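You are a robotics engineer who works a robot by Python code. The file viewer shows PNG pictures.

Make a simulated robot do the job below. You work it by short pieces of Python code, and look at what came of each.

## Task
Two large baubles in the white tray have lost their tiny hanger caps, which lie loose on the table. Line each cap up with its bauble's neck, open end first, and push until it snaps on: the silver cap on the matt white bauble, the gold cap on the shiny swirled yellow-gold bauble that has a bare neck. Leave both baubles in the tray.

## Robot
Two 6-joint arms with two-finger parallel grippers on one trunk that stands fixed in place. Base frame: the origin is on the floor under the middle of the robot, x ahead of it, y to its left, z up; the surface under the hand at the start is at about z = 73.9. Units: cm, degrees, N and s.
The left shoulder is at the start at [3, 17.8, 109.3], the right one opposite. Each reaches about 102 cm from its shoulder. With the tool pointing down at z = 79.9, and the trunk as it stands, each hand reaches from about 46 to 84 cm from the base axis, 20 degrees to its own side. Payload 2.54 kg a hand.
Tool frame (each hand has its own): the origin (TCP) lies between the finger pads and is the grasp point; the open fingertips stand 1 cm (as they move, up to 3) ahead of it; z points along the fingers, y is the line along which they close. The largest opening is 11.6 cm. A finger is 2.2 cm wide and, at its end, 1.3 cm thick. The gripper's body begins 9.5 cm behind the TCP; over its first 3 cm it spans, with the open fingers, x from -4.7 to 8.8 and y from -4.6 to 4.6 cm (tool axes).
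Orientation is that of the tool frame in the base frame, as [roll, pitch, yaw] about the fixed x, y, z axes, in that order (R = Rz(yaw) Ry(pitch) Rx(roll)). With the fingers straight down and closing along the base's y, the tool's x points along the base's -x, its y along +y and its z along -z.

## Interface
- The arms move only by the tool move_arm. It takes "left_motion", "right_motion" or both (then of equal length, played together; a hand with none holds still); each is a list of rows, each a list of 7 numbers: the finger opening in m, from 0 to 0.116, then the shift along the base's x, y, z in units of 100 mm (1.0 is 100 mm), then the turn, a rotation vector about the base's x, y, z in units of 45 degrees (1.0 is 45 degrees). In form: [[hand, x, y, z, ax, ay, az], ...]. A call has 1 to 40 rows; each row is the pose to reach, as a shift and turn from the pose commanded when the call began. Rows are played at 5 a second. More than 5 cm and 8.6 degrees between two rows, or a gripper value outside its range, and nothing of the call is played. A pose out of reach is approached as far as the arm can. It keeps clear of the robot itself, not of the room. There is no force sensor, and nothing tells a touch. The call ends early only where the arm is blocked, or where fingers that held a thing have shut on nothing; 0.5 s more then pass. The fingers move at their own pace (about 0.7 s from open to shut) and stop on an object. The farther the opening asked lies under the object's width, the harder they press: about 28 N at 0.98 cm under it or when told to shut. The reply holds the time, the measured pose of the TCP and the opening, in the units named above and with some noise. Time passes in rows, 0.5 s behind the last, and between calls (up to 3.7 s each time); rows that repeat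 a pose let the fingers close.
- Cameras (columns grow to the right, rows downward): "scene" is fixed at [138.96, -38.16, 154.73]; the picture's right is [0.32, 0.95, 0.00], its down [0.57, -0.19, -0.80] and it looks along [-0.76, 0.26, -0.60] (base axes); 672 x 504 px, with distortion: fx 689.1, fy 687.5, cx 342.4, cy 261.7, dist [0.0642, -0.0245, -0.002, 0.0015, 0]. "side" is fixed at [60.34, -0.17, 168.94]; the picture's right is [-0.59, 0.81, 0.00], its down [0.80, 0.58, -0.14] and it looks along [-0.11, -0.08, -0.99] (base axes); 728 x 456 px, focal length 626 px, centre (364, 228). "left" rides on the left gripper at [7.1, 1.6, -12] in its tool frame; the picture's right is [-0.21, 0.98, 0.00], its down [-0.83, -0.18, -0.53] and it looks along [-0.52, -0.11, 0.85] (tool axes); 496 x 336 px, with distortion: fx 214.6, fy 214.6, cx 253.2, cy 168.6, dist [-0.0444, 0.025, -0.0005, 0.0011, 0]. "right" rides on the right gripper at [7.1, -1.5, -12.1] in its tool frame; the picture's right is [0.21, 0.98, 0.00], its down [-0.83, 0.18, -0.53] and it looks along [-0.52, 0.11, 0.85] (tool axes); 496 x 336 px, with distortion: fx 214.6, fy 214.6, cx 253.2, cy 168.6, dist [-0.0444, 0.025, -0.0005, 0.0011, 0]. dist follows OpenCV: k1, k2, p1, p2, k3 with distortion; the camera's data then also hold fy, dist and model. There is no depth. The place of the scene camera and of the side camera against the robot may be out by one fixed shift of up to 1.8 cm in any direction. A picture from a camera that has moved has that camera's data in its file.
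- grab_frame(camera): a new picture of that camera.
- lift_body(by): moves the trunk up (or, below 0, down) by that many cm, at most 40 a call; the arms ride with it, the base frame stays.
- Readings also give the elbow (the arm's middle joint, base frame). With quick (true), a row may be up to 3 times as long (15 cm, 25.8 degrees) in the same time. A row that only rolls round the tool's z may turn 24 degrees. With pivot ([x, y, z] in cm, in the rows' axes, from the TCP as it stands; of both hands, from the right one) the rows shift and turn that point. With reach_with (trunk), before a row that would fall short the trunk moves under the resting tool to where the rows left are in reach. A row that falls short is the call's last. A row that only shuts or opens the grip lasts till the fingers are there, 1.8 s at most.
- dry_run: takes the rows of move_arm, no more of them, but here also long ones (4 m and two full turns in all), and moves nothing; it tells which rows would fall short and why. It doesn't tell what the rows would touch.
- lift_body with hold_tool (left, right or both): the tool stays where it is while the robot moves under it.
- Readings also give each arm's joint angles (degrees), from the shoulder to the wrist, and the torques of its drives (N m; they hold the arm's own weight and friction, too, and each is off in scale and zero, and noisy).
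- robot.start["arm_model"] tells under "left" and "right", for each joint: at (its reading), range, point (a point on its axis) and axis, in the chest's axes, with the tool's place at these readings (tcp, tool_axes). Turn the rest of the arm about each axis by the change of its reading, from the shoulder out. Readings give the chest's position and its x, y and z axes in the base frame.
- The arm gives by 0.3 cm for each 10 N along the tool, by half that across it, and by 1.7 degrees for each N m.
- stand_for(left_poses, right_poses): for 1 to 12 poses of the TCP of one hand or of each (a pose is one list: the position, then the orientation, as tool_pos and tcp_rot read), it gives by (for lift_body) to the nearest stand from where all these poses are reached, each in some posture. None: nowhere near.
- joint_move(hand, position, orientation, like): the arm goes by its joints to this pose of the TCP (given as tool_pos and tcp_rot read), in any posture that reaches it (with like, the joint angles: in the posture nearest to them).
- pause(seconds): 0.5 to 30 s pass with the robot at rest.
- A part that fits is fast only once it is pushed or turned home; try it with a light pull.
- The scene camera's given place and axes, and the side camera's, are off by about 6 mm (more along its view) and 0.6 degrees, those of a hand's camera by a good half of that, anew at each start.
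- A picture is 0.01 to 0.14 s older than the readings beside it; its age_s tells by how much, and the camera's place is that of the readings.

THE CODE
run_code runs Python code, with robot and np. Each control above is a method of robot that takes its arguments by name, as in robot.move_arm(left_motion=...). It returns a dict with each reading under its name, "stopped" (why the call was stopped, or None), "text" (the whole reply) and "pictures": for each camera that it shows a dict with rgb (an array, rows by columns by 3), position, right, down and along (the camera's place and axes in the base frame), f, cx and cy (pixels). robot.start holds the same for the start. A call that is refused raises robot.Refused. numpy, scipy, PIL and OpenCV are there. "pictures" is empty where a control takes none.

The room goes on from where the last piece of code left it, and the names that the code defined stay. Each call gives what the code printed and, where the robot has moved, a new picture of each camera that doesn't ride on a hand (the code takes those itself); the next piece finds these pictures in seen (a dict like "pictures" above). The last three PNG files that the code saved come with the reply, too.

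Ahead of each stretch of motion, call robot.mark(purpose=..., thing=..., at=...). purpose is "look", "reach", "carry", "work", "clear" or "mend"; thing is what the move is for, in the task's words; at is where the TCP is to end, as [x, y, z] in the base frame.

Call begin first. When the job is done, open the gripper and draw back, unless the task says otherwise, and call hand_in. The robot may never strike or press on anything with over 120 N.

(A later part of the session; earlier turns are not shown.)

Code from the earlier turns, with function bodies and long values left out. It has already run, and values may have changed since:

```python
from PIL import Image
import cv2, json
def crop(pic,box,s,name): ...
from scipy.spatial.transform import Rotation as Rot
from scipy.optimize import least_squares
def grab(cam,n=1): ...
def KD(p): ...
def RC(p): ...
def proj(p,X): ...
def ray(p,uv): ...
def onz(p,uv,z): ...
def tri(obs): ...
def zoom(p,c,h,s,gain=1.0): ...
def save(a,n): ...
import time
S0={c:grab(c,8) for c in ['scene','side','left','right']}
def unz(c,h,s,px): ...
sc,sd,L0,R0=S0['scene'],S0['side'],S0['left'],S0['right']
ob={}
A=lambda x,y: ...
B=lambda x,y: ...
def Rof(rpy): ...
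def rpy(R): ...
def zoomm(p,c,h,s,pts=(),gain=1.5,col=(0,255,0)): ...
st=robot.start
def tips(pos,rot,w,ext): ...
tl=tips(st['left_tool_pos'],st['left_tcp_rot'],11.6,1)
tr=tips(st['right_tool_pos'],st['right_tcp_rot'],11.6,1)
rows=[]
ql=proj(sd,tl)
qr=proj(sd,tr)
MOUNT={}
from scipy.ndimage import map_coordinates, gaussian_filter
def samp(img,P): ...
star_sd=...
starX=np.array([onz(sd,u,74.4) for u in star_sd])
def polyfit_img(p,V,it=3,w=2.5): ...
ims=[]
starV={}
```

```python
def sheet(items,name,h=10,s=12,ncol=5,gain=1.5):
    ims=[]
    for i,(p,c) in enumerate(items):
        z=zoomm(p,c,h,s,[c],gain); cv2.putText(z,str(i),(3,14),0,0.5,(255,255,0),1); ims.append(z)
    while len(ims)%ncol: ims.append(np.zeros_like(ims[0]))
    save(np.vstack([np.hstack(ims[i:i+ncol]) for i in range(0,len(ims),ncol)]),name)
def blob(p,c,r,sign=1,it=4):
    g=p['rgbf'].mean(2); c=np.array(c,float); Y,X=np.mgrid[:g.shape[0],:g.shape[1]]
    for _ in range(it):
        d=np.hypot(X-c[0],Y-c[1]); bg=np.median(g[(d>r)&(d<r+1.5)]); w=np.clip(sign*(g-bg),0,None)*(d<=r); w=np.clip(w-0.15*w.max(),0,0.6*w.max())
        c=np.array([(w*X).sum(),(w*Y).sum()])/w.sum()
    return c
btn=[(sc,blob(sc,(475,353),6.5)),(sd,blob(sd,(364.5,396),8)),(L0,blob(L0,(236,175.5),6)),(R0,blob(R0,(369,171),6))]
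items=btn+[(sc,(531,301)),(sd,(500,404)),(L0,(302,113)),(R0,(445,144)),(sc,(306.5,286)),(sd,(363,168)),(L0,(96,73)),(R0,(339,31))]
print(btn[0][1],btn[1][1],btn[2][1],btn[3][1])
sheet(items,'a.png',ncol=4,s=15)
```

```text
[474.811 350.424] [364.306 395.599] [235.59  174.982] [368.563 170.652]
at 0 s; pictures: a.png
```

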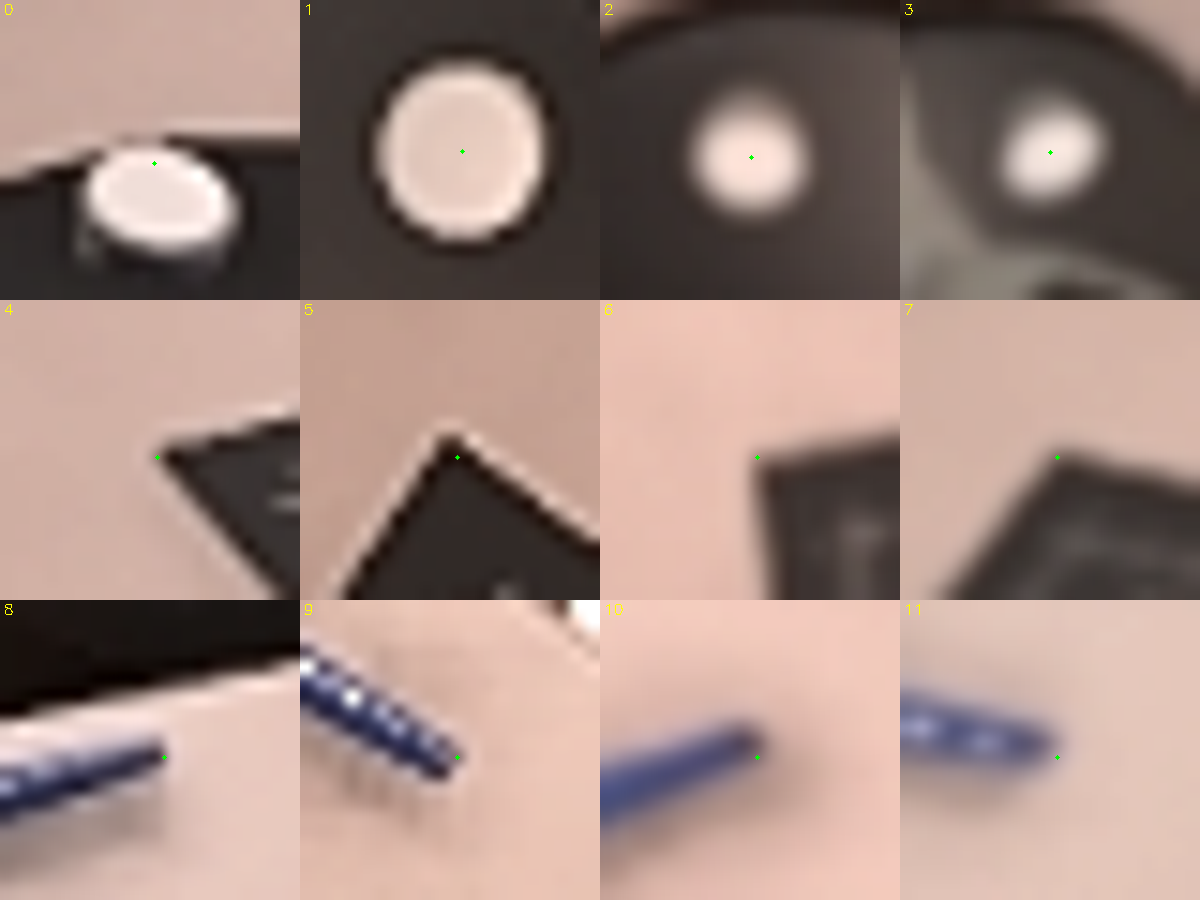

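```python
for k,p in S0.items(): p['cam']=k
CAMS=['scene','side','left','right']
COR={c:np.zeros(6) for c in CAMS}
def cor(p,C=None):
    c=(C or COR)[p['cam']]; R=RC(p); U,_,Vt=np.linalg.svd(R); R=U@Vt
    q=dict(p); q['position']=p['position']+R.T@c[:3]; R2=Rot.from_rotvec(np.radians(c[3:])).as_matrix()@R
    q['right'],q['down'],q['along']=R2; return q
W={} # world points: name-> list of (pic,uv,sigma)
for i in range(10): W['star%d'%i]=[(S0[k],starV[k][i],0.4) for k in CAMS]
for k in ['gcap','scap','white','gold']: W[k]=[(p,uv,0.5) for p,uv in ob[k]]
W['btn']=[(sc,unz((475,350),10,15,(160,198)),.3),(sd,btn[1][1],.3),(L0,unz((236,175),10,15,(150,162)),.3),(R0,unz((369,171),10,15,(152,154)),.3)]
W['mat']=[(sc,unz((531,301),10,15,(150,150)),.5),(sd,unz((500,404),10,15,(147,128)),.5),(L0,unz((302,113),10,15,(153,159)),.5),(R0,unz((445,144),10,15,(156,149)),.5)]
W['brush']=[(sc,unz((306.5,286),10,15,(165,150)),.6),(sd,unz((363,168),10,15,(156,168)),.6),(L0,unz((96,73),10,15,(167,135)),.6),(R0,unz((339,31),10,15,(158,145)),.6)]
for k,a,b in [('brown',(234,551),(292,150)),('silver',(484,508),(444,290)),('champ',(672,447),(589,376)),('black',(297,786),(123,349)),('sgold',(620,891),(203,598)),('ssilver',(870,900),(298,764)),('red',(473,1030),(43,583))]:
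    W[k]=[(sc,A(*a),.4),(sd,B(*b),.4)]
# tool points: (pic,uv,sigma,pos,R,width,sx,sy,extkey)
T=[]
def addT(p,uv,sg,r,h,sx,sy,key): T.append((p,np.array(uv),sg,np.array(r[h+'_tool_pos']),Rof(r[h+'_tcp_rot']),r[h+'_width'],sx,sy,key))
q=proj(L0,tl);c1,c2=q[:2].mean(0),q[2:].mean(0)
addT(L0,unz(c1,25,12,(207,85)),.5,st,'left',1,-1,'open');addT(L0,unz(c1,25,12,(360,388)),.5,st,'left',-1,-1,'open')
addT(L0,unz(c2,25,12,(325,55)),1.2,st,'left',1,1,'open');addT(L0,unz(c2,25,12,(333,425)),1.2,st,'left',-1,1,'open')
q=proj(R0,tr);c1,c2=q[:2].mean(0),q[2:].mean(0)
addT(R0,unz(c1,25,12,(347,93)),.6,st,'right',1,-1,'open');addT(R0,unz(c1,25,12,(340,435)),.8,st,'right',-1,-1,'open')
addT(R0,unz(c2,25,12,(418,125)),.5,st,'right',1,1,'open');addT(R0,unz(c2,25,12,(273,417)),.5,st,'right',-1,1,'open')
q=proj(sc,tl);c1,c2=q[:2].mean(0)-[0,15],q[2:].mean(0)-[0,15]
addT(sc,unz(c1,30,10,(438,448)),.5,st,'left',-1,-1,'open');addT(sc,unz(c2,30,10,(390,386)),.5,st,'left',1,1,'open');addT(sc,unz(c2,30,10,(458,445)),.5,st,'left',-1,1,'open')
q=proj(sc,tr);c1,c2=q[:2].mean(0)-[0,15],q[2:].mean(0)-[0,15]
addT(sc,unz(c1,30,10,(382,462)),.5,st,'right',-1,-1,'open');addT(sc,unz(c2,30,10,(392,458)),.7,st,'right',-1,1,'open')
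addT(sd,unz((505,275),40,8,(207,458)),.7,st,'left',-1,-1,'open')
EXT={'open':1.0}; XW={}
def BA(verbose=True):
    names=list(W); keys=sorted({t[-1] for t in T})
    X0=[tri([(cor(p),uv) for p,uv,s in W[n]])[0] for n in names]
    x0=np.r_[np.concatenate([COR[c] for c in CAMS]),np.zeros(3),[EXT.get(k,2.5) for k in keys],np.concatenate(X0)]
    pics={}
    for i,n in enumerate(names):
        for p,uv,s in W[n]: pics.setdefault(id(p),[p,[],[]])[1].append((i,uv,s))
    for t in T: pics.setdefault(id(t[0]),[t[0],[],[]])[2].append(t)
    def f(x,rep=False):
        C={c:x[6*i:6*i+6] for i,c in enumerate(CAMS)}; sh=x[24:27]; E=dict(zip(keys,x[27:27+len(keys)])); X=x[27+len(keys):].reshape(-1,3); r=[]
        for p,wo,to in pics.values():
            Pn=[X[i] for i,_,_ in wo]+[t[3]+t[4]@np.array([1.1*t[6],t[7]*t[5]/2,E[t[8]]]) for t in to]
            U=np.array([u for _,u,_ in wo]+[t[1] for t in to]); S=np.array([s for _,_,s in wo]+[t[2] for t in to])
            e=proj(cor(p,C),np.array(Pn))-U; r.append((e/S[:,None]).ravel())
            if rep: 
                lab=[names[i] for i,_,_ in wo]+['tip']*len(to)
                print(p['cam'],'rms %.2f'%np.sqrt((e**2).mean()),[(l,ee.round(1).tolist()) for l,ee in zip(lab,e) if np.abs(ee).max()>0.9])
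        for c in ['scene','side']:
            r+= [(C[c][:3]-RC(S0[c])@sh)/[.4,.4,.8],C[c][3:]/.4]
        for c in ['left','right']: r+=[C[c][:3]/[.25,.25,.4],C[c][3:]/.3]
        r+=[sh/0.8,[(E['open']-1)/.2]]
        zs=np.array([X[names.index('star%d'%i)][2] for i in range(10)]); r+=[(zs-zs.mean())/.02,[(X[names.index('mat')][2]-74.05)/.15]]
        return np.concatenate(r)
    s=least_squares(f,x0,loss='soft_l1',f_scale=2); x=s.x; f(x,verbose)
    sdv=np.sqrt(np.diag(np.linalg.inv(s.jac.T@s.jac)))
    for i,c in enumerate(CAMS): COR[c]=x[6*i:6*i+6].copy()
    EXT.update(dict(zip(keys,x[27:27+len(keys)]))); XW.update(dict(zip(names,x[27+len(keys):].reshape(-1,3))))
    print(COR,EXT,sdv[27:27+len(keys)])
    for n,sg in zip(names,sdv[27+len(keys):].reshape(-1,3)):
        if not n.startswith('star') or n=='star0': print(n,XW[n],sg)
BA()
```

```text
scene rms 0.13 []
side rms 0.11 []
left rms 0.18 []
right rms 0.17 []
{'scene': array([-0.628,  0.56 ,  2.029, -0.222,  0.43 , -0.133]), 'side': array([-0.102, -0.456,  0.868, -0.04 ,  0.142,  0.005]), 'left': array([-0.073,  0.351,  0.324,  0.025, -0.271,  0.192]), 'right': array([-0.241,  0.087,  0.012,  0.411, -0.064, -0.053])} {'open': np.float64(0.9902527793163043)} [0.125]
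star0 [ 44.457 -17.928  74.464] [0.111 0.075 0.146]
gcap [53.954 -2.072 73.949] [0.105 0.078 0.166]
scap [49.937  4.9   73.951] [0.105 0.084 0.168]
white [ 72.301 -20.283  76.766] [0.119 0.078 0.169]
gold [ 73.123 -13.306  76.752] [0.115 0.08  0.171]
btn [69.15   5.926 76.208] [0.094 0.076 0.142]
mat [58.493 22.527 74.037] [0.106 0.104 0.125]
brush [ 42.167 -14.014  74.482] [0.117 0.087 0.191]
brown [ 64.803 -26.72   76.74 ] [0.125 0.074 0.17 ]
silver [ 65.568 -19.065  76.777] [0.116 0.073 0.167]
champ [ 64.953 -12.843  76.83 ] [0.11  0.072 0.165]
black [ 74.166 -27.139  76.808] [0.128 0.078 0.172]
sgold [ 79.657 -19.462  75.719] [0.123 0.084 0.174]
ssilver [ 82.202 -13.068  75.811] [0.118 0.089 0.175]
red [ 82.663 -24.534  75.685] [0.131 0.087 0.18 ]
at 0 s; pictures: none, as the robot has not moved
```

```python
def fitsphere(p,X,r,chan=None,w=2.5,angs=None,it=3,show=False):
    # edge fit of a sphere outline; returns centre direction, angular radius
    img=p['rgbf']; d=X-p['position']; al=np.arcsin(r/np.linalg.norm(d)); d/=np.linalg.norm(d)
    angs=np.radians(np.arange(0,360,5) if angs is None else angs)
    for _ in range(it):
        e1=p['right']-d*(d@p['right']); e1/=np.linalg.norm(e1); e2=np.cross(d,e1)
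        D=np.cos(al)*d+np.sin(al)*(np.cos(angs)[:,None]*e1+np.sin(angs)[:,None]*e2)
        U=proj(p,p['position']+10*D); c=proj(p,p['position']+10*d)[0]; N=U-c; N/=np.linalg.norm(N,axis=1)[:,None]
        ss=np.linspace(-w,w,int(w*16)+1); v=samp(img,U[:,None]+ss[None,:,None]*N[:,None])
        g=np.linalg.norm(np.gradient(v,axis=1),axis=2) if chan is None else np.clip(-np.gradient(v@np.array(chan),axis=1),1e-6,None)
        k=g.argmax(1); E=U+ss[k][:,None]*N; wt=np.clip(g.max(1)/np.median(g.max(1)),0,1)*((k>0)&(k<len(ss)-1)); Rr=ray(p,E)
        def f(x):
            dd=d+x[0]*e1+x[1]*e2; dd/=np.linalg.norm(dd); return wt*(np.arccos(Rr@dd)-x[2])*p['f']
        s=least_squares(f,[0,0,al],loss='cauchy',f_scale=0.3); d=d+s.x[0]*e1+s.x[1]*e2; d/=np.linalg.norm(d); al=s.x[2]
    return d,al,E,np.median(np.abs(s.fun))
RAD={}
for k in ['white','gold','brown','silver','champ','black','sgold','ssilver','red']:
    rs=[]
    for p in (sc,sd):
        pc=cor(p); d,al,E,m=fitsphere(pc,XW[k],2.5 if XW[k][2]>76.3 else 1.5); rs.append(np.sin(al)*np.linalg.norm(XW[k]-pc['position']))
    RAD[k]=np.mean(rs); print(k,np.round(rs,3))
scc,sdc=cor(sc),cor(sd)
wall=[onz(sdc,B(*b),77.4) for b in [(700,392),(525,635),(350,878)]];print(wall)
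print([tri([(scc,A(*a)),(sdc,B(*b))]) for a,b in [((735,335),(722,352)),((1048,925),(310,908))]])
def neckdir(p,uv,C,L):
    d=ray(p,uv); o=p['position']-C; b=o@d; disc=b*b-(o@o-L*L); t=-b-np.sqrt(max(disc,0)); n=(o+t*d); n/=np.linalg.norm(n)
    return n,np.degrees(np.arctan2(n[1],n[0])),np.degrees(np.arcsin(n[2])),disc
for Ln in (2.8,2.9,3.0):
  print(neckdir(scc,unz((322,408),28,8,(200,356)),XW['white'],Ln),neckdir(scc,unz((370,401),28,8,(281,338)),XW['gold'],Ln))
print('pole',neckdir(sdc,unz((240,339),28,8,(268,122)),XW['gold'],2.5))
def clear(k,ang,op):
    out=[]
    for a in (ang,ang+180):
        u=np.array([np.cos(np.radians(a)),np.sin(np.radians(a))]); v=np.array([-u[1],u[0]])
        for o in RAD:
            if o==k: continue
            d=XW[o][:2]-XW[k][:2]; x,y=d@u,d@v
            out.append((round(float(np.hypot(x-np.clip(x,op/2,op/2+1.35),y-np.clip(y,-1.15,1.15))-RAD[o]),2),o))
        out.append((round(float(wall[1][1]-0.15-(XW[k][1]+(op/2+1.45)*u[1]+1.15*abs(v[1]))),2),'wall'))
    return sorted(out)[:2]
for a in range(0,180,10): print(a,clear('white',a,5.9),clear('gold',a,5.9))
```

```text
white [2.492 2.485]
gold [2.451 2.292]
brown [2.425 2.431]
silver [2.493 2.455]
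champ [2.482 2.412]
black [2.407 2.325]
sgold [1.437 1.385]
ssilver [1.441 1.284]
red [1.489 1.428]
[array([63.008, -9.215, 77.4  ]), array([73.547, -9.082, 77.4  ]), array([83.813, -8.953, 77.4  ])]
[(array([61.391, -9.435, 77.405]), [array([0., 0.]), array([-0., -0.])]), (array([85.492, -9.427, 77.299]), [array([-0.3, -0. ]), array([0.1, 0.3])])]
(array([ 0.814, -0.436, -0.383]), np.float64(-28.197287597244102), np.float64(-22.513153525528885), np.float64(0.6436113776126149)) (array([ 0.944,  0.068, -0.322]), np.float64(4.134516792258083), np.float64(-18.788974440230792), np.float64(0.7583243910139572))
(array([ 0.85 , -0.439, -0.291]), np.float64(-27.28614895960679), np.float64(-16.90194896005327), np.float64(1.2136113776123238)) (array([ 0.97 ,  0.042, -0.237]), np.float64(2.471411200743328), np.float64(-13.73774614541129), np.float64(1.3283243910136662))
(array([ 0.872, -0.437, -0.22 ]), np.float64(-26.637039564887903), np.float64(-12.680542876195458), np.float64(1.8036113776124694)) (array([ 0.985,  0.021, -0.171]), np.float64(1.2405321097634683), np.float64(-9.84148215496405), np.float64(1.9183243910138117))
pole (array([-0.792, -0.106,  0.602]), np.float64(-172.36132488592264), np.float64(36.980560931752485), np.float64(2.828853103572328))
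0 [(-0.04, 'silver'), (1.64, 'sgold')] [(1.42, 'champ'), (2.92, 'wall')]
10 [(-0.03, 'silver'), (1.68, 'sgold')] [(1.29, 'champ'), (2.18, 'wall')]
20 [(0.33, 'silver'), (1.54, 'sgold')] [(1.39, 'champ'), (1.49, 'wall')]
30 [(0.93, 'silver'), (1.66, 'sgold')] [(0.88, 'wall'), (1.75, 'champ')]
40 [(1.38, 'gold'), (1.64, 'silver')] [(0.36, 'wall'), (1.27, 'white')]
50 [(0.76, 'gold'), (2.32, 'black')] [(-0.04, 'wall'), (0.64, 'white')]
60 [(0.33, 'gold'), (1.59, 'black')] [(-0.31, 'wall'), (0.21, 'white')]
70 [(0.21, 'gold'), (0.94, 'black')] [(-0.45, 'wall'), (0.09, 'white')]
80 [(0.34, 'gold'), (0.47, 'black')] [(-0.46, 'wall'), (0.23, 'white')]
90 [(0.29, 'black'), (0.31, 'gold')] [(-0.33, 'wall'), (0.19, 'white')]
100 [(0.21, 'gold'), (0.41, 'black')] [(-0.46, 'wall'), (0.09, 'white')]
110 [(0.41, 'black'), (0.45, 'gold')] [(-0.45, 'wall'), (0.33, 'white')]
120 [(0.29, 'black'), (0.96, 'gold')] [(-0.31, 'wall'), (0.84, 'white')]
130 [(0.46, 'black'), (0.89, 'silver')] [(-0.04, 'wall'), (1.51, 'white')]
140 [(0.31, 'silver'), (0.92, 'black')] [(0.36, 'wall'), (1.93, 'champ')]
150 [(-0.04, 'silver'), (1.56, 'black')] [(0.88, 'wall'), (1.49, 'champ')]
160 [(-0.03, 'silver'), (1.75, 'sgold')] [(1.29, 'champ'), (1.49, 'wall')]
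170 [(0.07, 'silver'), (1.54, 'sgold')] [(1.38, 'champ'), (2.18, 'wall')]
at 0 s; pictures: none, as the robot has not moved
```

```python
def Rz(a): return Rot.from_euler('z',a,degrees=True).as_matrix()
def Rx(a): return Rot.from_euler('x',a,degrees=True).as_matrix()
def Ry(a): return Rot.from_euler('y',a,degrees=True).as_matrix()
DOWN=np.diag([-1.,1,-1])
CMD={'left':[np.array([49.4,14.0,105.3]),DOWN.copy(),11.6],'right':[np.array([53.4,-28.0,110.1]),DOWN.copy(),11.6]}
from math import comb
def ease(t): t=np.clip(t,0,1); return t*t*(3-2*t)
def seg(start,p,R=None,w=None,n=10,via=(),rs=(0,1),ws=(0,1),ez=ease):
    p0,R0_,w0=start; R=R0_ if R is None else R; w=w0 if w is None else w
    cp=[p0]+[np.array(v,float) for v in via]+[np.array(p,float)]; m=len(cp)-1; rv=Rot.from_matrix(R@R0_.T).as_rotvec(); out=[]
    for i in range(1,n+1):
        t=i/n; s=ez(t); pos=sum(comb(m,k)*s**k*(1-s)**(m-k)*cp[k] for k in range(m+1))
        out.append([pos,Rot.from_rotvec(rv*ez(np.clip((t-rs[0])/(rs[1]-rs[0]),0,1))).as_matrix()@R0_,w0+(w-w0)*float(np.clip((t-ws[0])/(ws[1]-ws[0]),0,1))])
    return out
def torows(h,path):
    p0,R0_,_=CMD[h]
    return [[float(min(w/100,0.116))]+((p-p0)/10).tolist()+(np.degrees(Rot.from_matrix(R@R0_.T).as_rotvec())/45).tolist() for p,R,w in path]
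def steps(h,path):
    q=[CMD[h]]+path
    return max(np.linalg.norm(a[0]-b[0]) for a,b in zip(q,q[1:])),max(np.degrees(Rot.from_matrix(a[1]@b[1].T).magnitude()) for a,b in zip(q,q[1:]))
LOG=[]
def report(r):
    print('stopped',r['stopped'],'t',r['clock'],'chest',r['chest position'])
    for h in ['left','right']:
        print(h,'pos',r[h+'_tool_pos'],'err',np.array(r[h+'_tool_pos'])-CMD[h][0],'roterr',np.degrees(Rot.from_matrix(Rof(r[h+'_tcp_rot'])@CMD[h][1].T).as_rotvec()).round(2),'w',r[h+'_width'],'\n    j',r[h+'_joint angles'],'tq',r[h+'_joint torques'])
def go(left=None,right=None,dry=False):
    global last
    kw={h+'_motion':torows(h,p) for h,p in [('left',left),('right',right)] if p}
    if dry:
        print([steps(h,p) for h,p in [('left',left),('right',right)] if p]); r=robot.dry_run(**kw); print(r['text']); return r
    r=robot.move_arm(**kw)
    for h,p in [('left',left),('right',right)]:
        if p: CMD[h]=[p[-1][0].copy(),p[-1][1].copy(),p[-1][2]]
    last=r; LOG.append((r,{h:list(v) for h,v in CMD.items()})); report(r)
    if r['stopped']: print(r['text'])
    return r
def look(cams=CAMS,n=4):
    S={c:grab(c,n) for c in cams}
    for c in S: S[c]['cam']=c; S[c]['r']=last
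    return S
RW=Rz(-43)@DOWN
hl=np.r_[XW['scap'][:2],80.5]; hr=np.r_[XW['white'][:2],84.5]
pl=seg(CMD['left'],hl,DOWN,3.0,14,via=[hl+[0,0,10]],ws=(0,.7))
pr=seg(CMD['right'],hr,RW,6.0,14,via=[hr+[0,0,12]],ws=(0,.7),rs=(0,.9))
go(pl,pr,dry=True)
def dirv(az,el): az,el=np.radians([az,el]); return np.array([np.cos(el)*np.cos(az),np.cos(el)*np.sin(az),np.sin(el)])
Rm=Rx(55)@Rz(121)@RW; Lm=Rx(-75)@Rz(90)@DOWN
nW=RW.T@dirv(-31,-40); print(Rm@nW,Lm,Rm)
for Mz in (100,105):
    M=np.array([54,-6,Mz]); n=Rm@nW
    r=robot.dry_run(left_motion=torows('left',[[M+n*6,Lm,1]]),right_motion=torows('right',[[M-Rm[:,2]*2,Rm,5]])); print(r['text'])
```

```text
[(np.float64(2.95027123264295), np.float64(0.0)), (np.float64(3.8207785137035994), np.float64(5.103140609565413))]
every row is in reach
[-0.     0.966  0.259] [[-0.    -1.     0.   ]
 [-0.259  0.    -0.966]
 [ 0.966 -0.    -0.259]] [[-0.208 -0.978  0.   ]
 [-0.561  0.119  0.819]
 [-0.801  0.17  -0.574]]
every row is in reach
every row is in reach
at 0 s; pictures: scene, side
```

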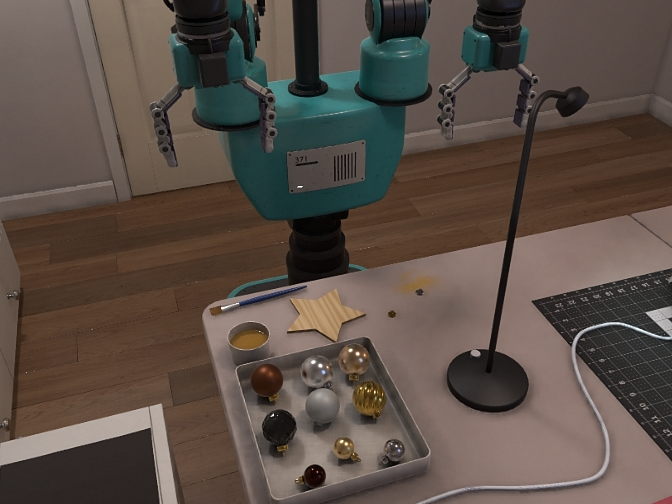

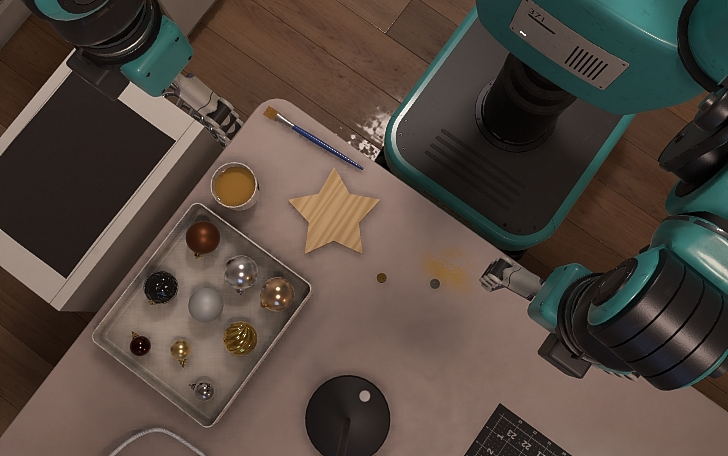

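```python
robot.mark(purpose='reach',thing='silver cap (left hand) and matt white bauble (right hand)',at=[round(float(v),1) for v in hl])
r=go(pl,pr)
S1=look()
def up(a,s): return np.array(Image.fromarray(a).resize((int(a.shape[1]*s),int(a.shape[0]*s)),Image.BICUBIC))
def br(a,g=1.4): return np.clip(a*g,0,255).astype(np.uint8)
save(up(br(np.vstack([S1['left']['rgb'],S1['right']['rgb']])),2),'a.png')
save(up(br(S1['scene']['rgb'][200:480,230:500]),4),'b.png')
for h in ['left','right']:
    p=S1[h]; R=Rof(r[h+'_tcp_rot']); t=np.array(r[h+'_tool_pos']); print(RC(p)@R-MOUNT[h][0], R.T@(p['position']-t)-MOUNT[h][1])
```

```text
stopped None t 4.2 chest [0.49, -0.04, 109.16]
left pos [49.89, 5.0, 80.43] err [-0.047  0.1   -0.07 ] roterr [-0.   0.1  0.1] w 2.99 
    j [-15.4, 43.5, 0.0, 154.8, 0.0, 89.9, 15.4] tq [0.77, -19.51, 1.2, -5.72, -0.32, 0.18, 0.23]
right pos [72.06, -20.19, 84.73] err [-0.241  0.093  0.23 ] roterr [0.14 0.01 0.2 ] w 6.06 
    j [2.1, 60.7, 0.0, 121.0, 0.2, 89.9, 40.8] tq [-0.45, -23.54, 0.84, -13.89, -0.14, 0.01, 0.21]
[[ 0.005  0.001 -0.   ]
 [-0.001  0.004  0.   ]
 [-0.     0.003  0.   ]] [-0.08 -0.23 -0.02]
[[-0.002  0.    -0.002]
 [ 0.001 -0.003 -0.002]
 [-0.002  0.001 -0.001]] [-0.22  -0.086 -0.081]
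at 4 s; pictures: scene, side, a.png, b.png
```

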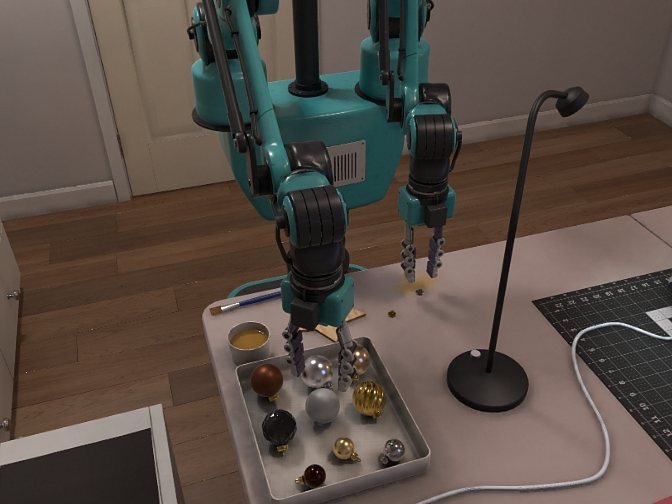

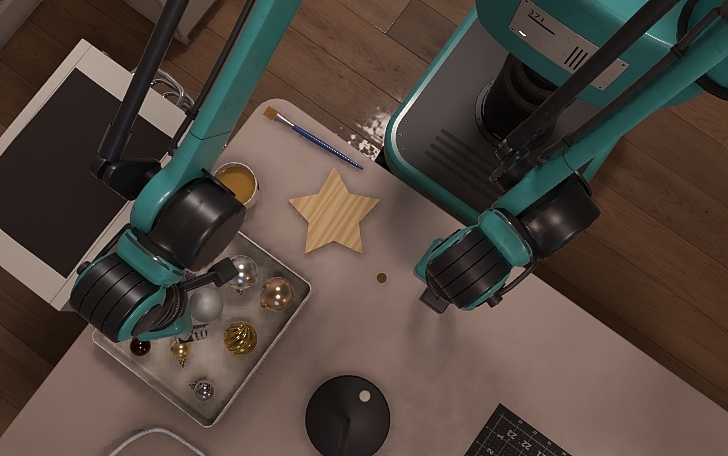

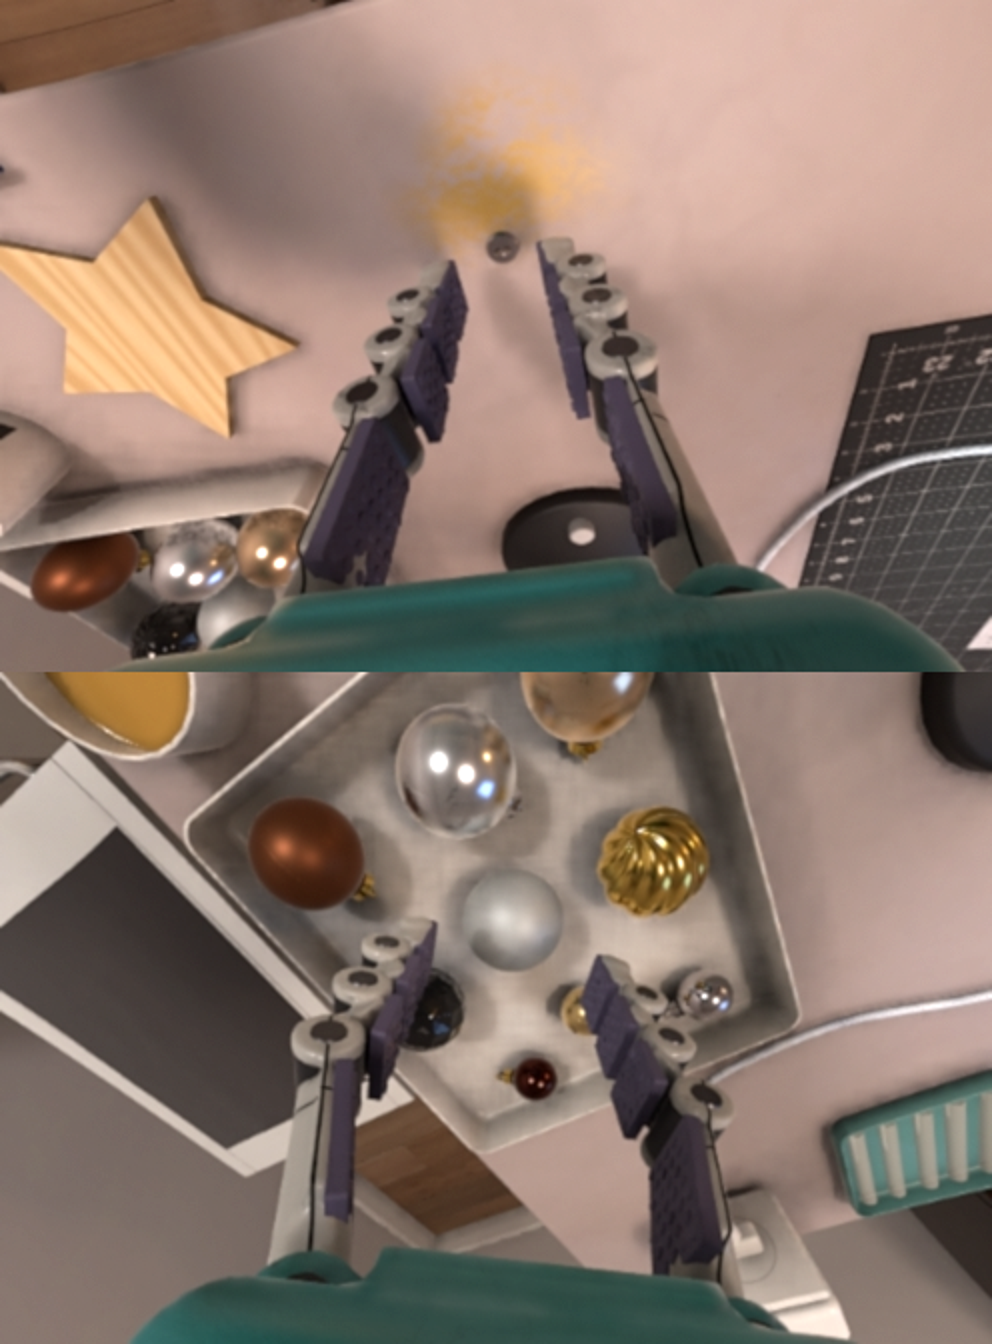

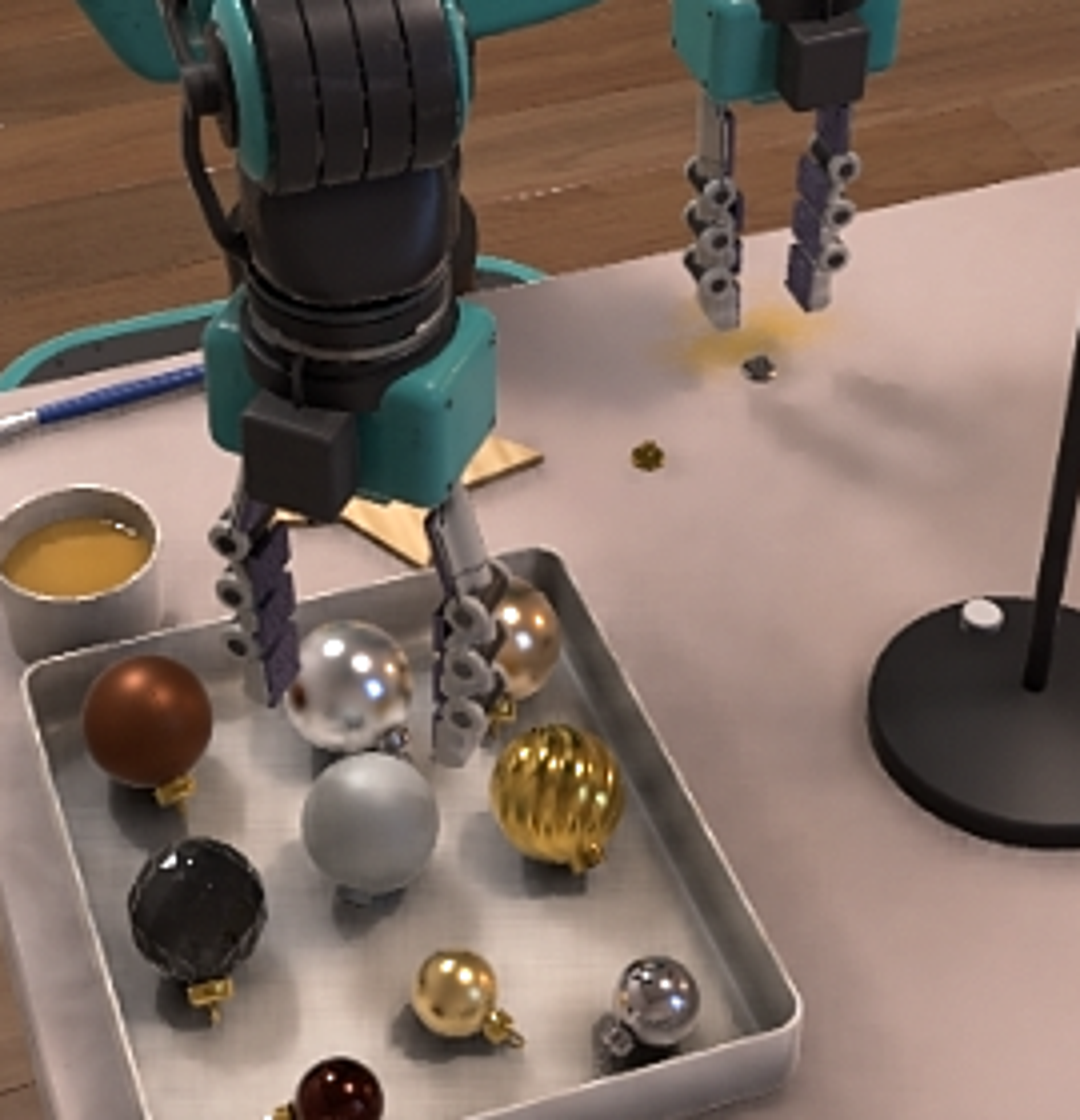

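```python
for h in ['left','right']:
    p=robot.grab_frame(camera=h)['pictures'][h]; print(p['position'],S1[h]['position'],p['along']-S1[h]['along'],p['age_s'])
S1b=look()
print(np.abs(S1b['left']['rgbf']-S1['left']['rgbf']).mean(), np.abs(S1b['right']['rgbf']-S1['right']['rgbf']).mean())
r1=last; L1,R1,sc1=S1b['left'],S1b['right'],S1b['scene']
tl=tips(r1['left_tool_pos'],r1['left_tcp_rot'],3.0,3); tr=tips(r1['right_tool_pos'],r1['right_tcp_rot'],6.06,2.85)
a=zoomm(L1,(251,135),35,10,proj(cor(L1),np.vstack([tl,XW['scap']])),1.4)
b=zoomm(sc1,(420,275),25,14,proj(cor(sc1),np.vstack([tl,XW['scap']])),1.6)
c=zoomm(R1,(256,135),50,7,proj(cor(R1),np.vstack([tr,XW['white']])),1.6)
d=zoomm(sc1,(320,390),35,10,proj(cor(sc1),np.vstack([tr,XW['white']])),1.6)
save(np.vstack([np.hstack([a,b]),np.hstack([c,d])]),'a.png')
save(zoom(L1,(251,123),14,30,1.8),'b.png')
```

```text
[43.04  6.55 92.52] [43.04  6.55 92.52] [0. 0. 0.] 0.053
[ 65.75 -16.66  96.93] [ 65.75 -16.66  96.93] [0. 0. 0.] 0.042
3.0186831957245266 1.1080634160586278
at 4 s; pictures: a.png, b.png
```

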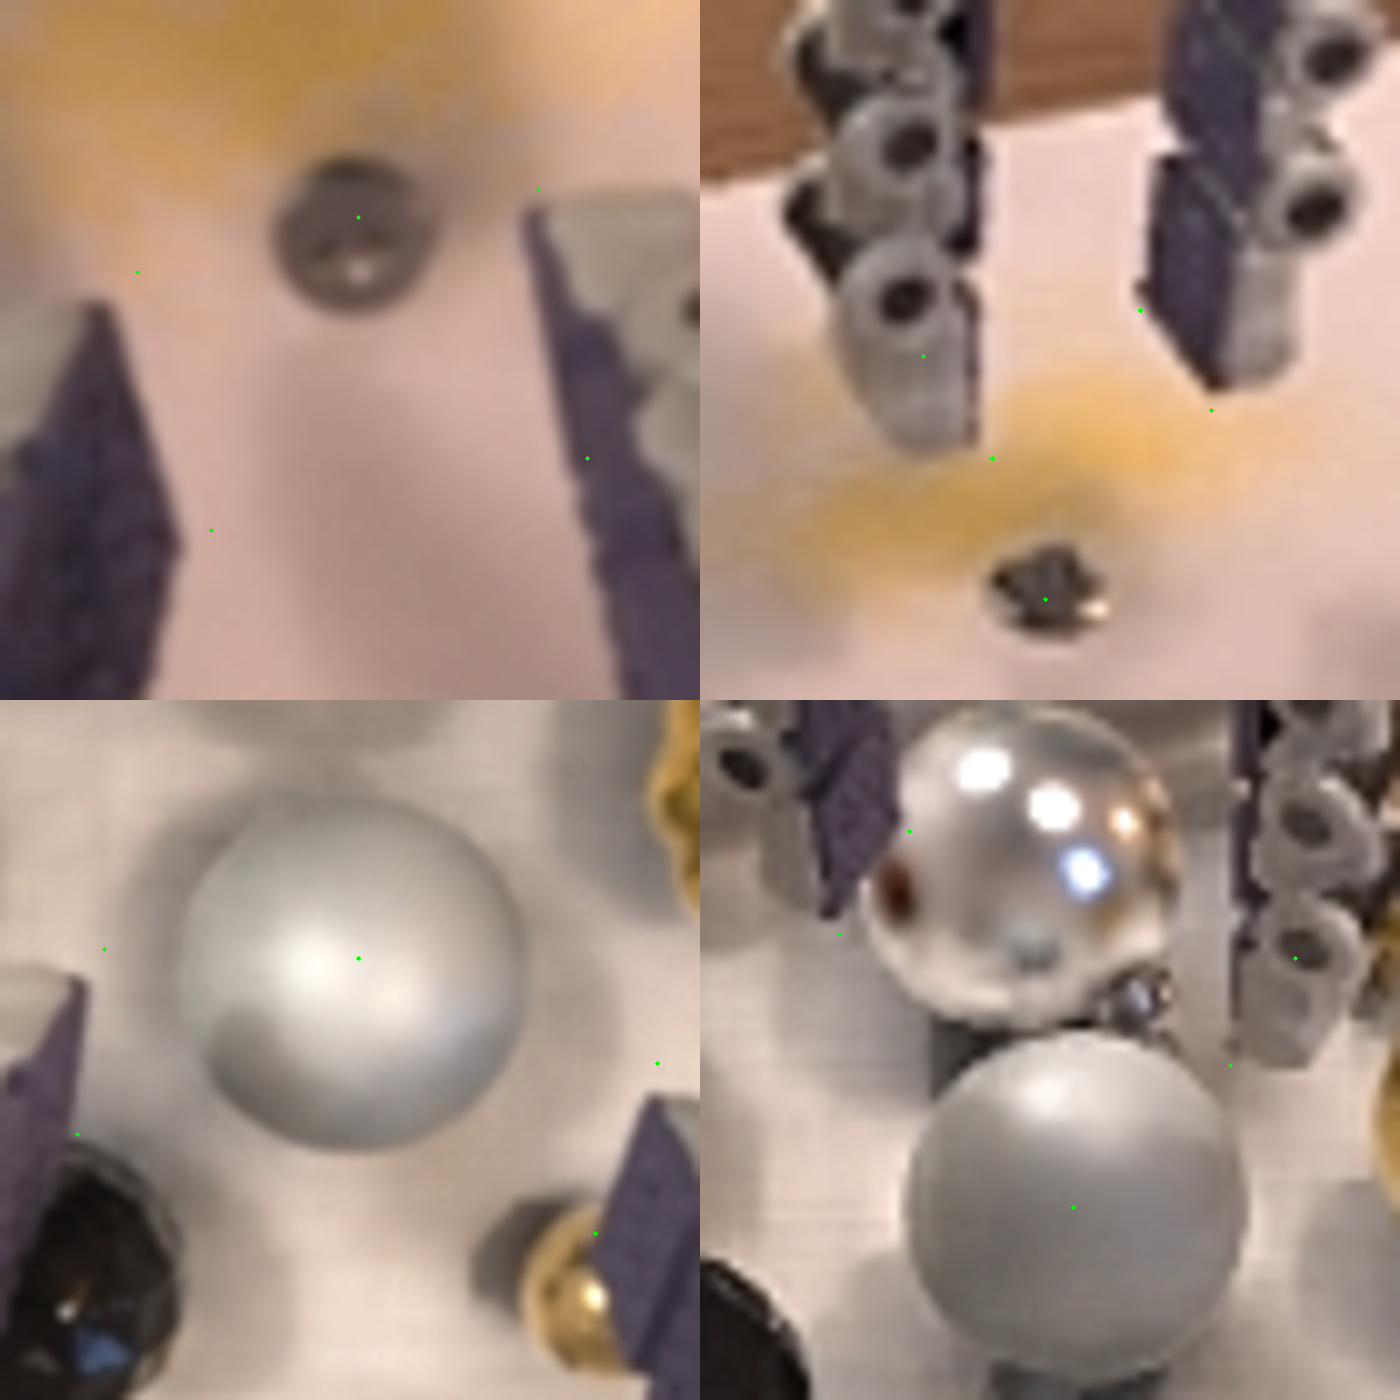

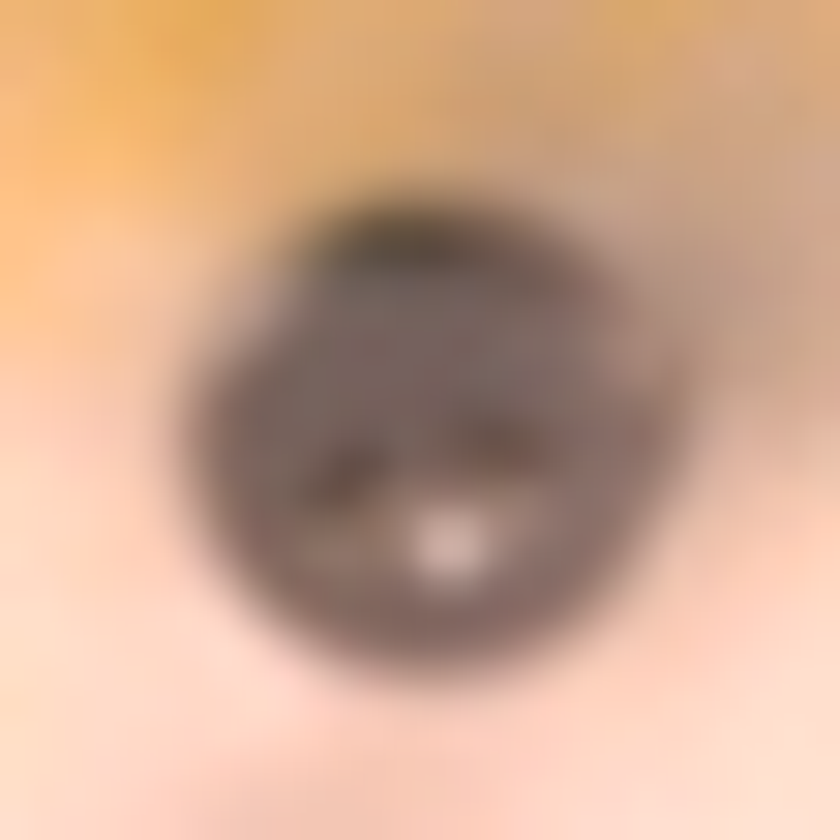

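```python
def orth(R): U,_,Vt=np.linalg.svd(R); return U@Vt
def rv(v): return Rot.from_rotvec(np.radians(v)).as_matrix()
def lg(R): return np.degrees(Rot.from_matrix(R).as_rotvec())
MN={'left':(orth(RC(L1)@Rof(r1['left_tcp_rot'])+MOUNT['left'][0]),np.array([7.1,1.6,-12.])),'right':(orth(RC(R1)@Rof(r1['right_tcp_rot'])+MOUNT['right'][0]),np.array([7.1,-1.5,-12.1]))}
def toolfromcam(p):
    Rm_,tm=MN[p['cam']]; R=orth(RC(p)).T@Rm_; return p['position']-R@tm,R
for S,r in [(S0,st),(S1b,r1)]:
    for h in ['left','right']:
        t,R=toolfromcam(S[h]); print(h,t,rpy(R),r[h+'_tool_pos'],r[h+'_tcp_rot'])
# states
STATES={}
def addstate(key,S,r):
    STATES[key]=(S,r)
    for c in S: S[c]['key']=key
addstate(0,S0,st); addstate(1,S1b,r1)
T2=[(t[0],t[1],t[2],'left' if t[3][1]>0 else 'right',t[6],t[7],'open') for t in T]
def aT(p,uv,sg,h,sx,sy,key): T2.append((p,np.array(uv),sg,h,sx,sy,key))
aT(L1,unz((251,135),35,10,(108,298)),.5,'left',1,-1,'w3');aT(L1,unz((251,135),35,10,(184,548)),.5,'left',-1,-1,'w3');aT(L1,unz((251,135),35,10,(521,207)),.5,'left',1,1,'w3')
aT(sc1,unz((420,275),25,14,(279,445)),.4,'left',-1,-1,'w3');aT(sc1,unz((420,275),25,14,(438,298)),.4,'left',1,1,'w3');aT(sc1,unz((420,275),25,14,(510,396)),.4,'left',-1,1,'w3')
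aT(R1,unz((256,135),50,7,(91,279)),.5,'right',1,-1,'w6');aT(R1,unz((256,135),50,7,(648,395)),.5,'right',1,1,'w6')
aT(sc1,unz((320,390),35,10,(137,220)),.5,'right',-1,-1,'w6');aT(sc1,unz((320,390),35,10,(530,352)),.8,'right',-1,1,'w6')
V=proj(cor(L1),np.array([XW['star%d'%i] for i in range(10)]))+[0,1]; V=polyfit_img(L1,V,w=3)
for i in range(10):
    if V[i][0]>3: W['star%d'%i].append((L1,V[i],.5))
W['btn'].append((L1,blob(L1,(290.5,267),9),.7))
W['scap'].append((L1,unz((251,123),14,30,(432,432)),.5))
def sphuv(p,X,r,**k):
    pc=cor(p); d,al,E,m=fitsphere(pc,X,r,**k); return proj(pc,pc['position']+d)[0],al,E,m
ims=[]
for k in ['white','gold','brown','silver','red','ssilver']:
    uv,al,E,m=sphuv(R1,XW[k]+0.15*R1['down'],RAD[k],w=3); print(k,uv,np.sin(al)*np.linalg.norm(XW[k]-cor(R1)['position']),m); W[k].append((R1,uv,.4)); ims.append(zoomm(R1,uv,36,5,E))
ims.append(zoomm(L1,(435,166),9,20,[]));ims.append(zoomm(L1,(290,267),9,20,[W['btn'][-1][1]]));ims.append(zoomm(L1,(90,160),90,2,V))
save(np.vstack([np.hstack(ims[i:i+3]) for i in (0,3,6)]),'a.png')
```

```text
left [ 49.559  14.185 105.378] [-179.996   -0.095  179.964] [49.41, 14.01, 105.32] [180.0, -0.1, -179.9]
right [ 53.226 -28.064 110.102] [-179.94    -0.056 -179.932] [53.41, -27.97, 110.1] [180.0, 0.0, -180.0]
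left [50.125  4.98  80.507] [ 179.996   -0.105 -179.764] [49.89, 5.0, 80.43] [180.0, -0.1, -179.9]
right [ 71.99  -20.36   84.829] [179.84   -0.044 137.132] [72.06, -20.19, 84.73] [179.9, -0.1, 137.2]
white [256.069 124.208] 2.470580225709953 0.08321002023325846
gold [326.134  95.165] 2.3592853203221207 0.47074610389113647
brown [154.25   91.538] 2.3928575716389164 0.14149513846625578
silver [227.848  51.236] 2.4821473091308968 0.174542301105508
red [267.124 202.948] 1.364362201173954 0.11680437573755198
ssilver [351.782 161.397] 1.443814707152333 0.1380909315786527
at 4 s; pictures: a.png
```

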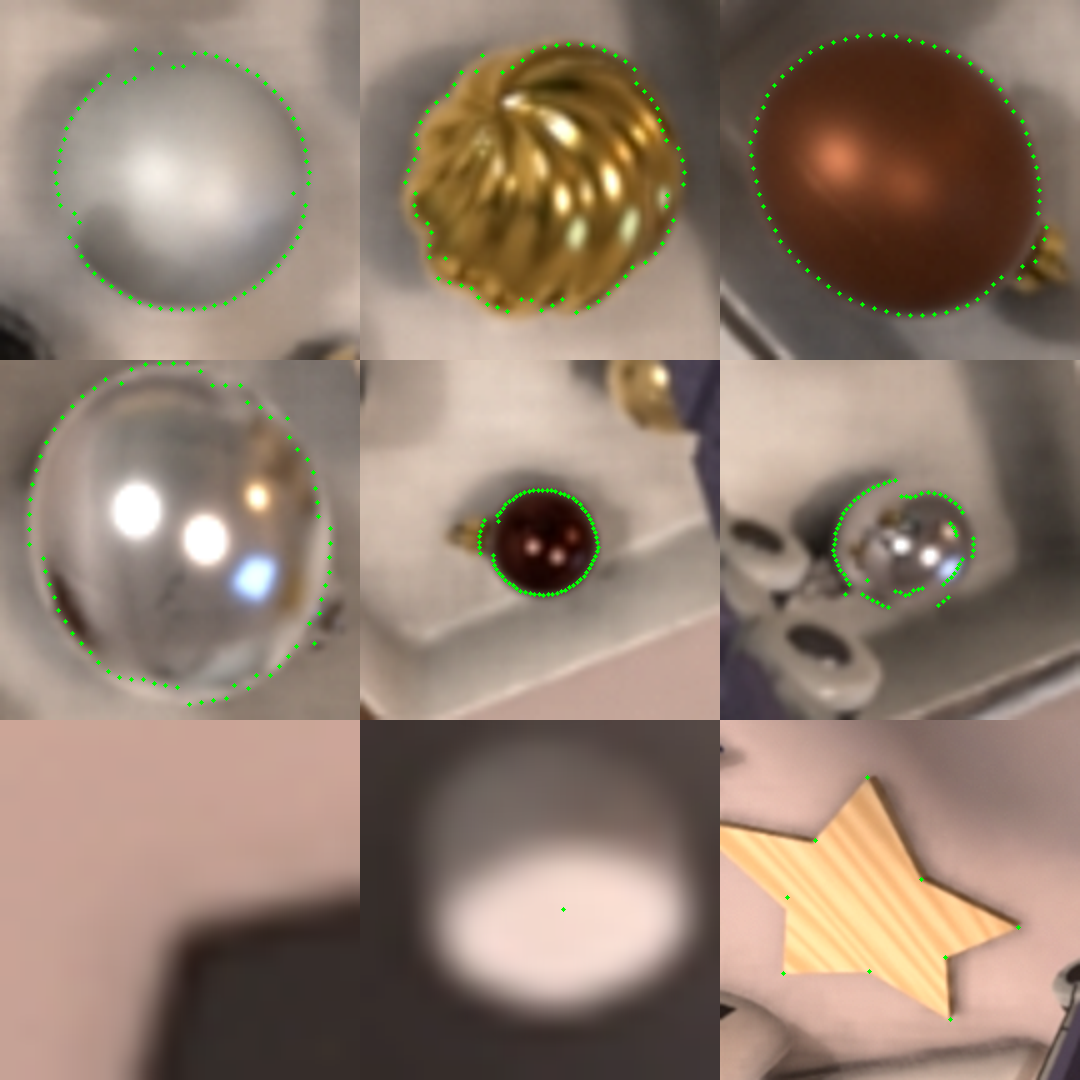

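```python
W['ssilver'].pop(); W['btn'][-1]=(L1,unz((290,267),9,20,(201,212)),.4); W['mat'].append((L1,unz((435,166),9,20,(173,197)),.5))
DP={}
def cor2(p,C=None,D=None):
    D=DP if D is None else D
    if p['cam'] in('left','right') and (p.get('key'),p['cam']) in D:
        d=D[(p['key'],p['cam'])]; t,R=toolfromcam(p); dR=rv(d[3:]); q=dict(p); q['position']=t+d[:3]+dR@(p['position']-t); q['right'],q['down'],q['along']=RC(p)@dR.T; p=q
    return cor(p,C)
def truepose(key,h,D=None,O=None):
    D=DP if D is None else D; O=OFF if O is None else O
    t,R=toolfromcam(STATES[key][0][h]); d=D.get((key,h),np.zeros(6)); R=rv(d[3:])@R; return t+d[:3]+R@O[h],R
OFF={'left':np.zeros(3),'right':np.zeros(3)}
def BA2(verbose=True,sp=0.08,sr=0.1):
    global COV
    names=list(W); keys=sorted({t[-1] for t in T2}); sk=[(k,h) for k in STATES for h in('left','right')]
    X0=[tri([(cor2(p),uv) for p,uv,s in W[n]])[0] for n in names]
    x0=np.r_[np.concatenate([COR[c] for c in CAMS]),np.zeros(3),OFF['left'],OFF['right'],[EXT.get(k,2.7) for k in keys],np.concatenate([DP.get(k,np.zeros(6)) for k in sk]),np.concatenate(X0)]
    i1=33+len(keys); i2=i1+6*len(sk); pics={}
    for i,n in enumerate(names):
        for p,uv,s in W[n]: pics.setdefault(id(p),[p,[],[]])[1].append((i,uv,s))
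    for t in T2: pics.setdefault(id(t[0]),[t[0],[],[]])[2].append(t)
    def un(x): return {c:x[6*i:6*i+6] for i,c in enumerate(CAMS)},{'left':x[27:30],'right':x[30:33]},dict(zip(keys,x[33:i1])),dict(zip(sk,x[i1:i2].reshape(-1,6))),x[i2:].reshape(-1,3)
    def f(x,rep=False):
        C,O,E,D,X=un(x); sh=x[24:27]; r=[]; TP={k:truepose(*k,D,O) for k in sk}
        for p,wo,to in pics.values():
            Pn=[X[i] for i,_,_ in wo]+[TP[(p['key'],t[3])][0]+TP[(p['key'],t[3])][1]@np.array([1.1*t[4],t[5]*STATES[p['key']][1][t[3]+'_width']/2,E[t[6]]]) for t in to]
            U=np.array([u for _,u,_ in wo]+[t[1] for t in to]); S=np.array([s for _,_,s in wo]+[t[2] for t in to])
            e=proj(cor2(p,C,D),np.array(Pn))-U; r.append((e/S[:,None]).ravel())
            if rep:
                lab=[names[i] for i,_,_ in wo]+['tip']*len(to)
                print(p['cam'],p['key'],'rms %.2f'%np.sqrt((e**2).mean()),[(l,ee.round(1).tolist()) for l,ee in zip(lab,e) if np.abs(ee).max()>0.7])
        for k,h in sk:
            rd=STATES[k][1]; r+=[D[(k,h)][:3]/sp,D[(k,h)][3:]/sr,(TP[(k,h)][0]-rd[h+'_tool_pos'])/.08,lg(TP[(k,h)][1]@Rof(rd[h+'_tcp_rot']).T)/.1]
        for c in ['scene','side']: r+= [(C[c][:3]-RC(S0[c])@sh)/[.4,.4,.8],C[c][3:]/.4]
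        for c in ['left','right']: r+=[C[c][:3]/[.25,.25,.4],C[c][3:]/.3,O[c]/.04]
        r+=[sh/0.8,[(E['open']-1)/.25]]
        zs=np.array([X[names.index('star%d'%i)][2] for i in range(10)]); r+=[(zs-zs.mean())/.02,[(X[names.index('mat')][2]-74.05)/.15]]
        return np.concatenate(r)
    s=least_squares(f,x0,loss='soft_l1',f_scale=2,max_nfev=12); x=s.x; f(x,verbose)
    COV=np.linalg.inv(s.jac.T@s.jac); sdv=np.sqrt(np.diag(COV)); C,O,E,D,X=un(x.copy())
    COR.update(C);OFF.update(O);EXT.update(E);DP.update(D);XW.update(dict(zip(names,X)))
    print(COR,OFF,EXT,sdv[33:i1]); 
    for k in sk: print(k,DP[k],truepose(*k)[0],STATES[k[0]][1][k[1]+'_tool_pos'])
    for n,sg in zip(names,sdv[i2:].reshape(-1,3)):
        if not n.startswith('star') or n=='star0': print(n,XW[n],sg)
t0=time.time();BA2();print(time.time()-t0)
```

```text
scene 0 rms 0.14 []
side 0 rms 0.14 []
left 0 rms 0.27 [('tip', [-0.8, 0.2]), ('tip', [-1.0, 0.1])]
right 0 rms 0.19 [('tip', [0.0, 0.8])]
left 1 rms 0.97 [('star1', [-0.8, 0.6]), ('star9', [-0.3, 4.9]), ('tip', [-1.0, 0.3])]
right 1 rms 0.10 []
scene 1 rms 0.31 []
{'scene': array([-0.711,  0.271,  1.73 , -0.078,  0.372, -0.174]), 'side': array([-0.047, -0.452,  0.633, -0.003,  0.183, -0.097]), 'left': array([ 0.122,  0.474,  0.18 ,  0.015, -0.193,  0.1  ]), 'right': array([-0.234, -0.038, -0.149,  0.469,  0.019, -0.028])} {'left': array([ 0.052, -0.022,  0.014]), 'right': array([-0.014,  0.041,  0.009])} {'open': np.float64(0.9009142856859882), 'w3': np.float64(2.8698944191465126), 'w6': np.float64(2.5776287376093925)} [0.132 0.138 0.143]
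(0, 'left') [-0.022 -0.079 -0.059  0.032 -0.029  0.076] [ 49.485  14.084 105.305] [49.41, 14.01, 105.32]
(0, 'right') [ 0.111  0.035  0.025  0.055 -0.055 -0.058] [ 53.351 -27.988 110.118] [53.41, -27.97, 110.1]
(1, 'left') [-0.174 -0.011  0.012 -0.029  0.036 -0.085] [49.899  4.947 80.505] [49.89, 5.0, 80.43]
(1, 'right') [ 0.032  0.11  -0.061  0.002  0.045  0.034] [ 72.06  -20.229  84.76 ] [72.06, -20.19, 84.73]
star0 [ 44.487 -17.921  74.451] [0.07  0.067 0.14 ]
gcap [54.03  -2.037 73.939] [0.073 0.068 0.165]
scap [50.025  4.961 73.945] [0.065 0.061 0.154]
white [ 72.379 -20.303  76.805] [0.066 0.06  0.158]
gold [ 73.213 -13.314  76.799] [0.064 0.058 0.157]
btn [69.274  5.956 76.252] [0.063 0.059 0.136]
mat [58.607 22.612 73.976] [0.08  0.085 0.126]
brush [ 42.196 -13.995  74.463] [0.083 0.08  0.185]
brown [ 64.876 -26.753  76.783] [0.066 0.066 0.158]
silver [ 65.636 -19.103  76.82 ] [0.061 0.056 0.161]
champ [ 65.038 -12.85   76.87 ] [0.075 0.064 0.164]
black [ 74.246 -27.19   76.873] [0.083 0.071 0.166]
sgold [ 79.763 -19.503  75.789] [0.081 0.072 0.166]
ssilver [ 82.323 -13.099  75.885] [0.08  0.074 0.166]
red [ 82.775 -24.604  75.791] [0.08  0.07  0.153]
1.2230501174926758
at 4 s; pictures: none, as the robot has not moved
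```

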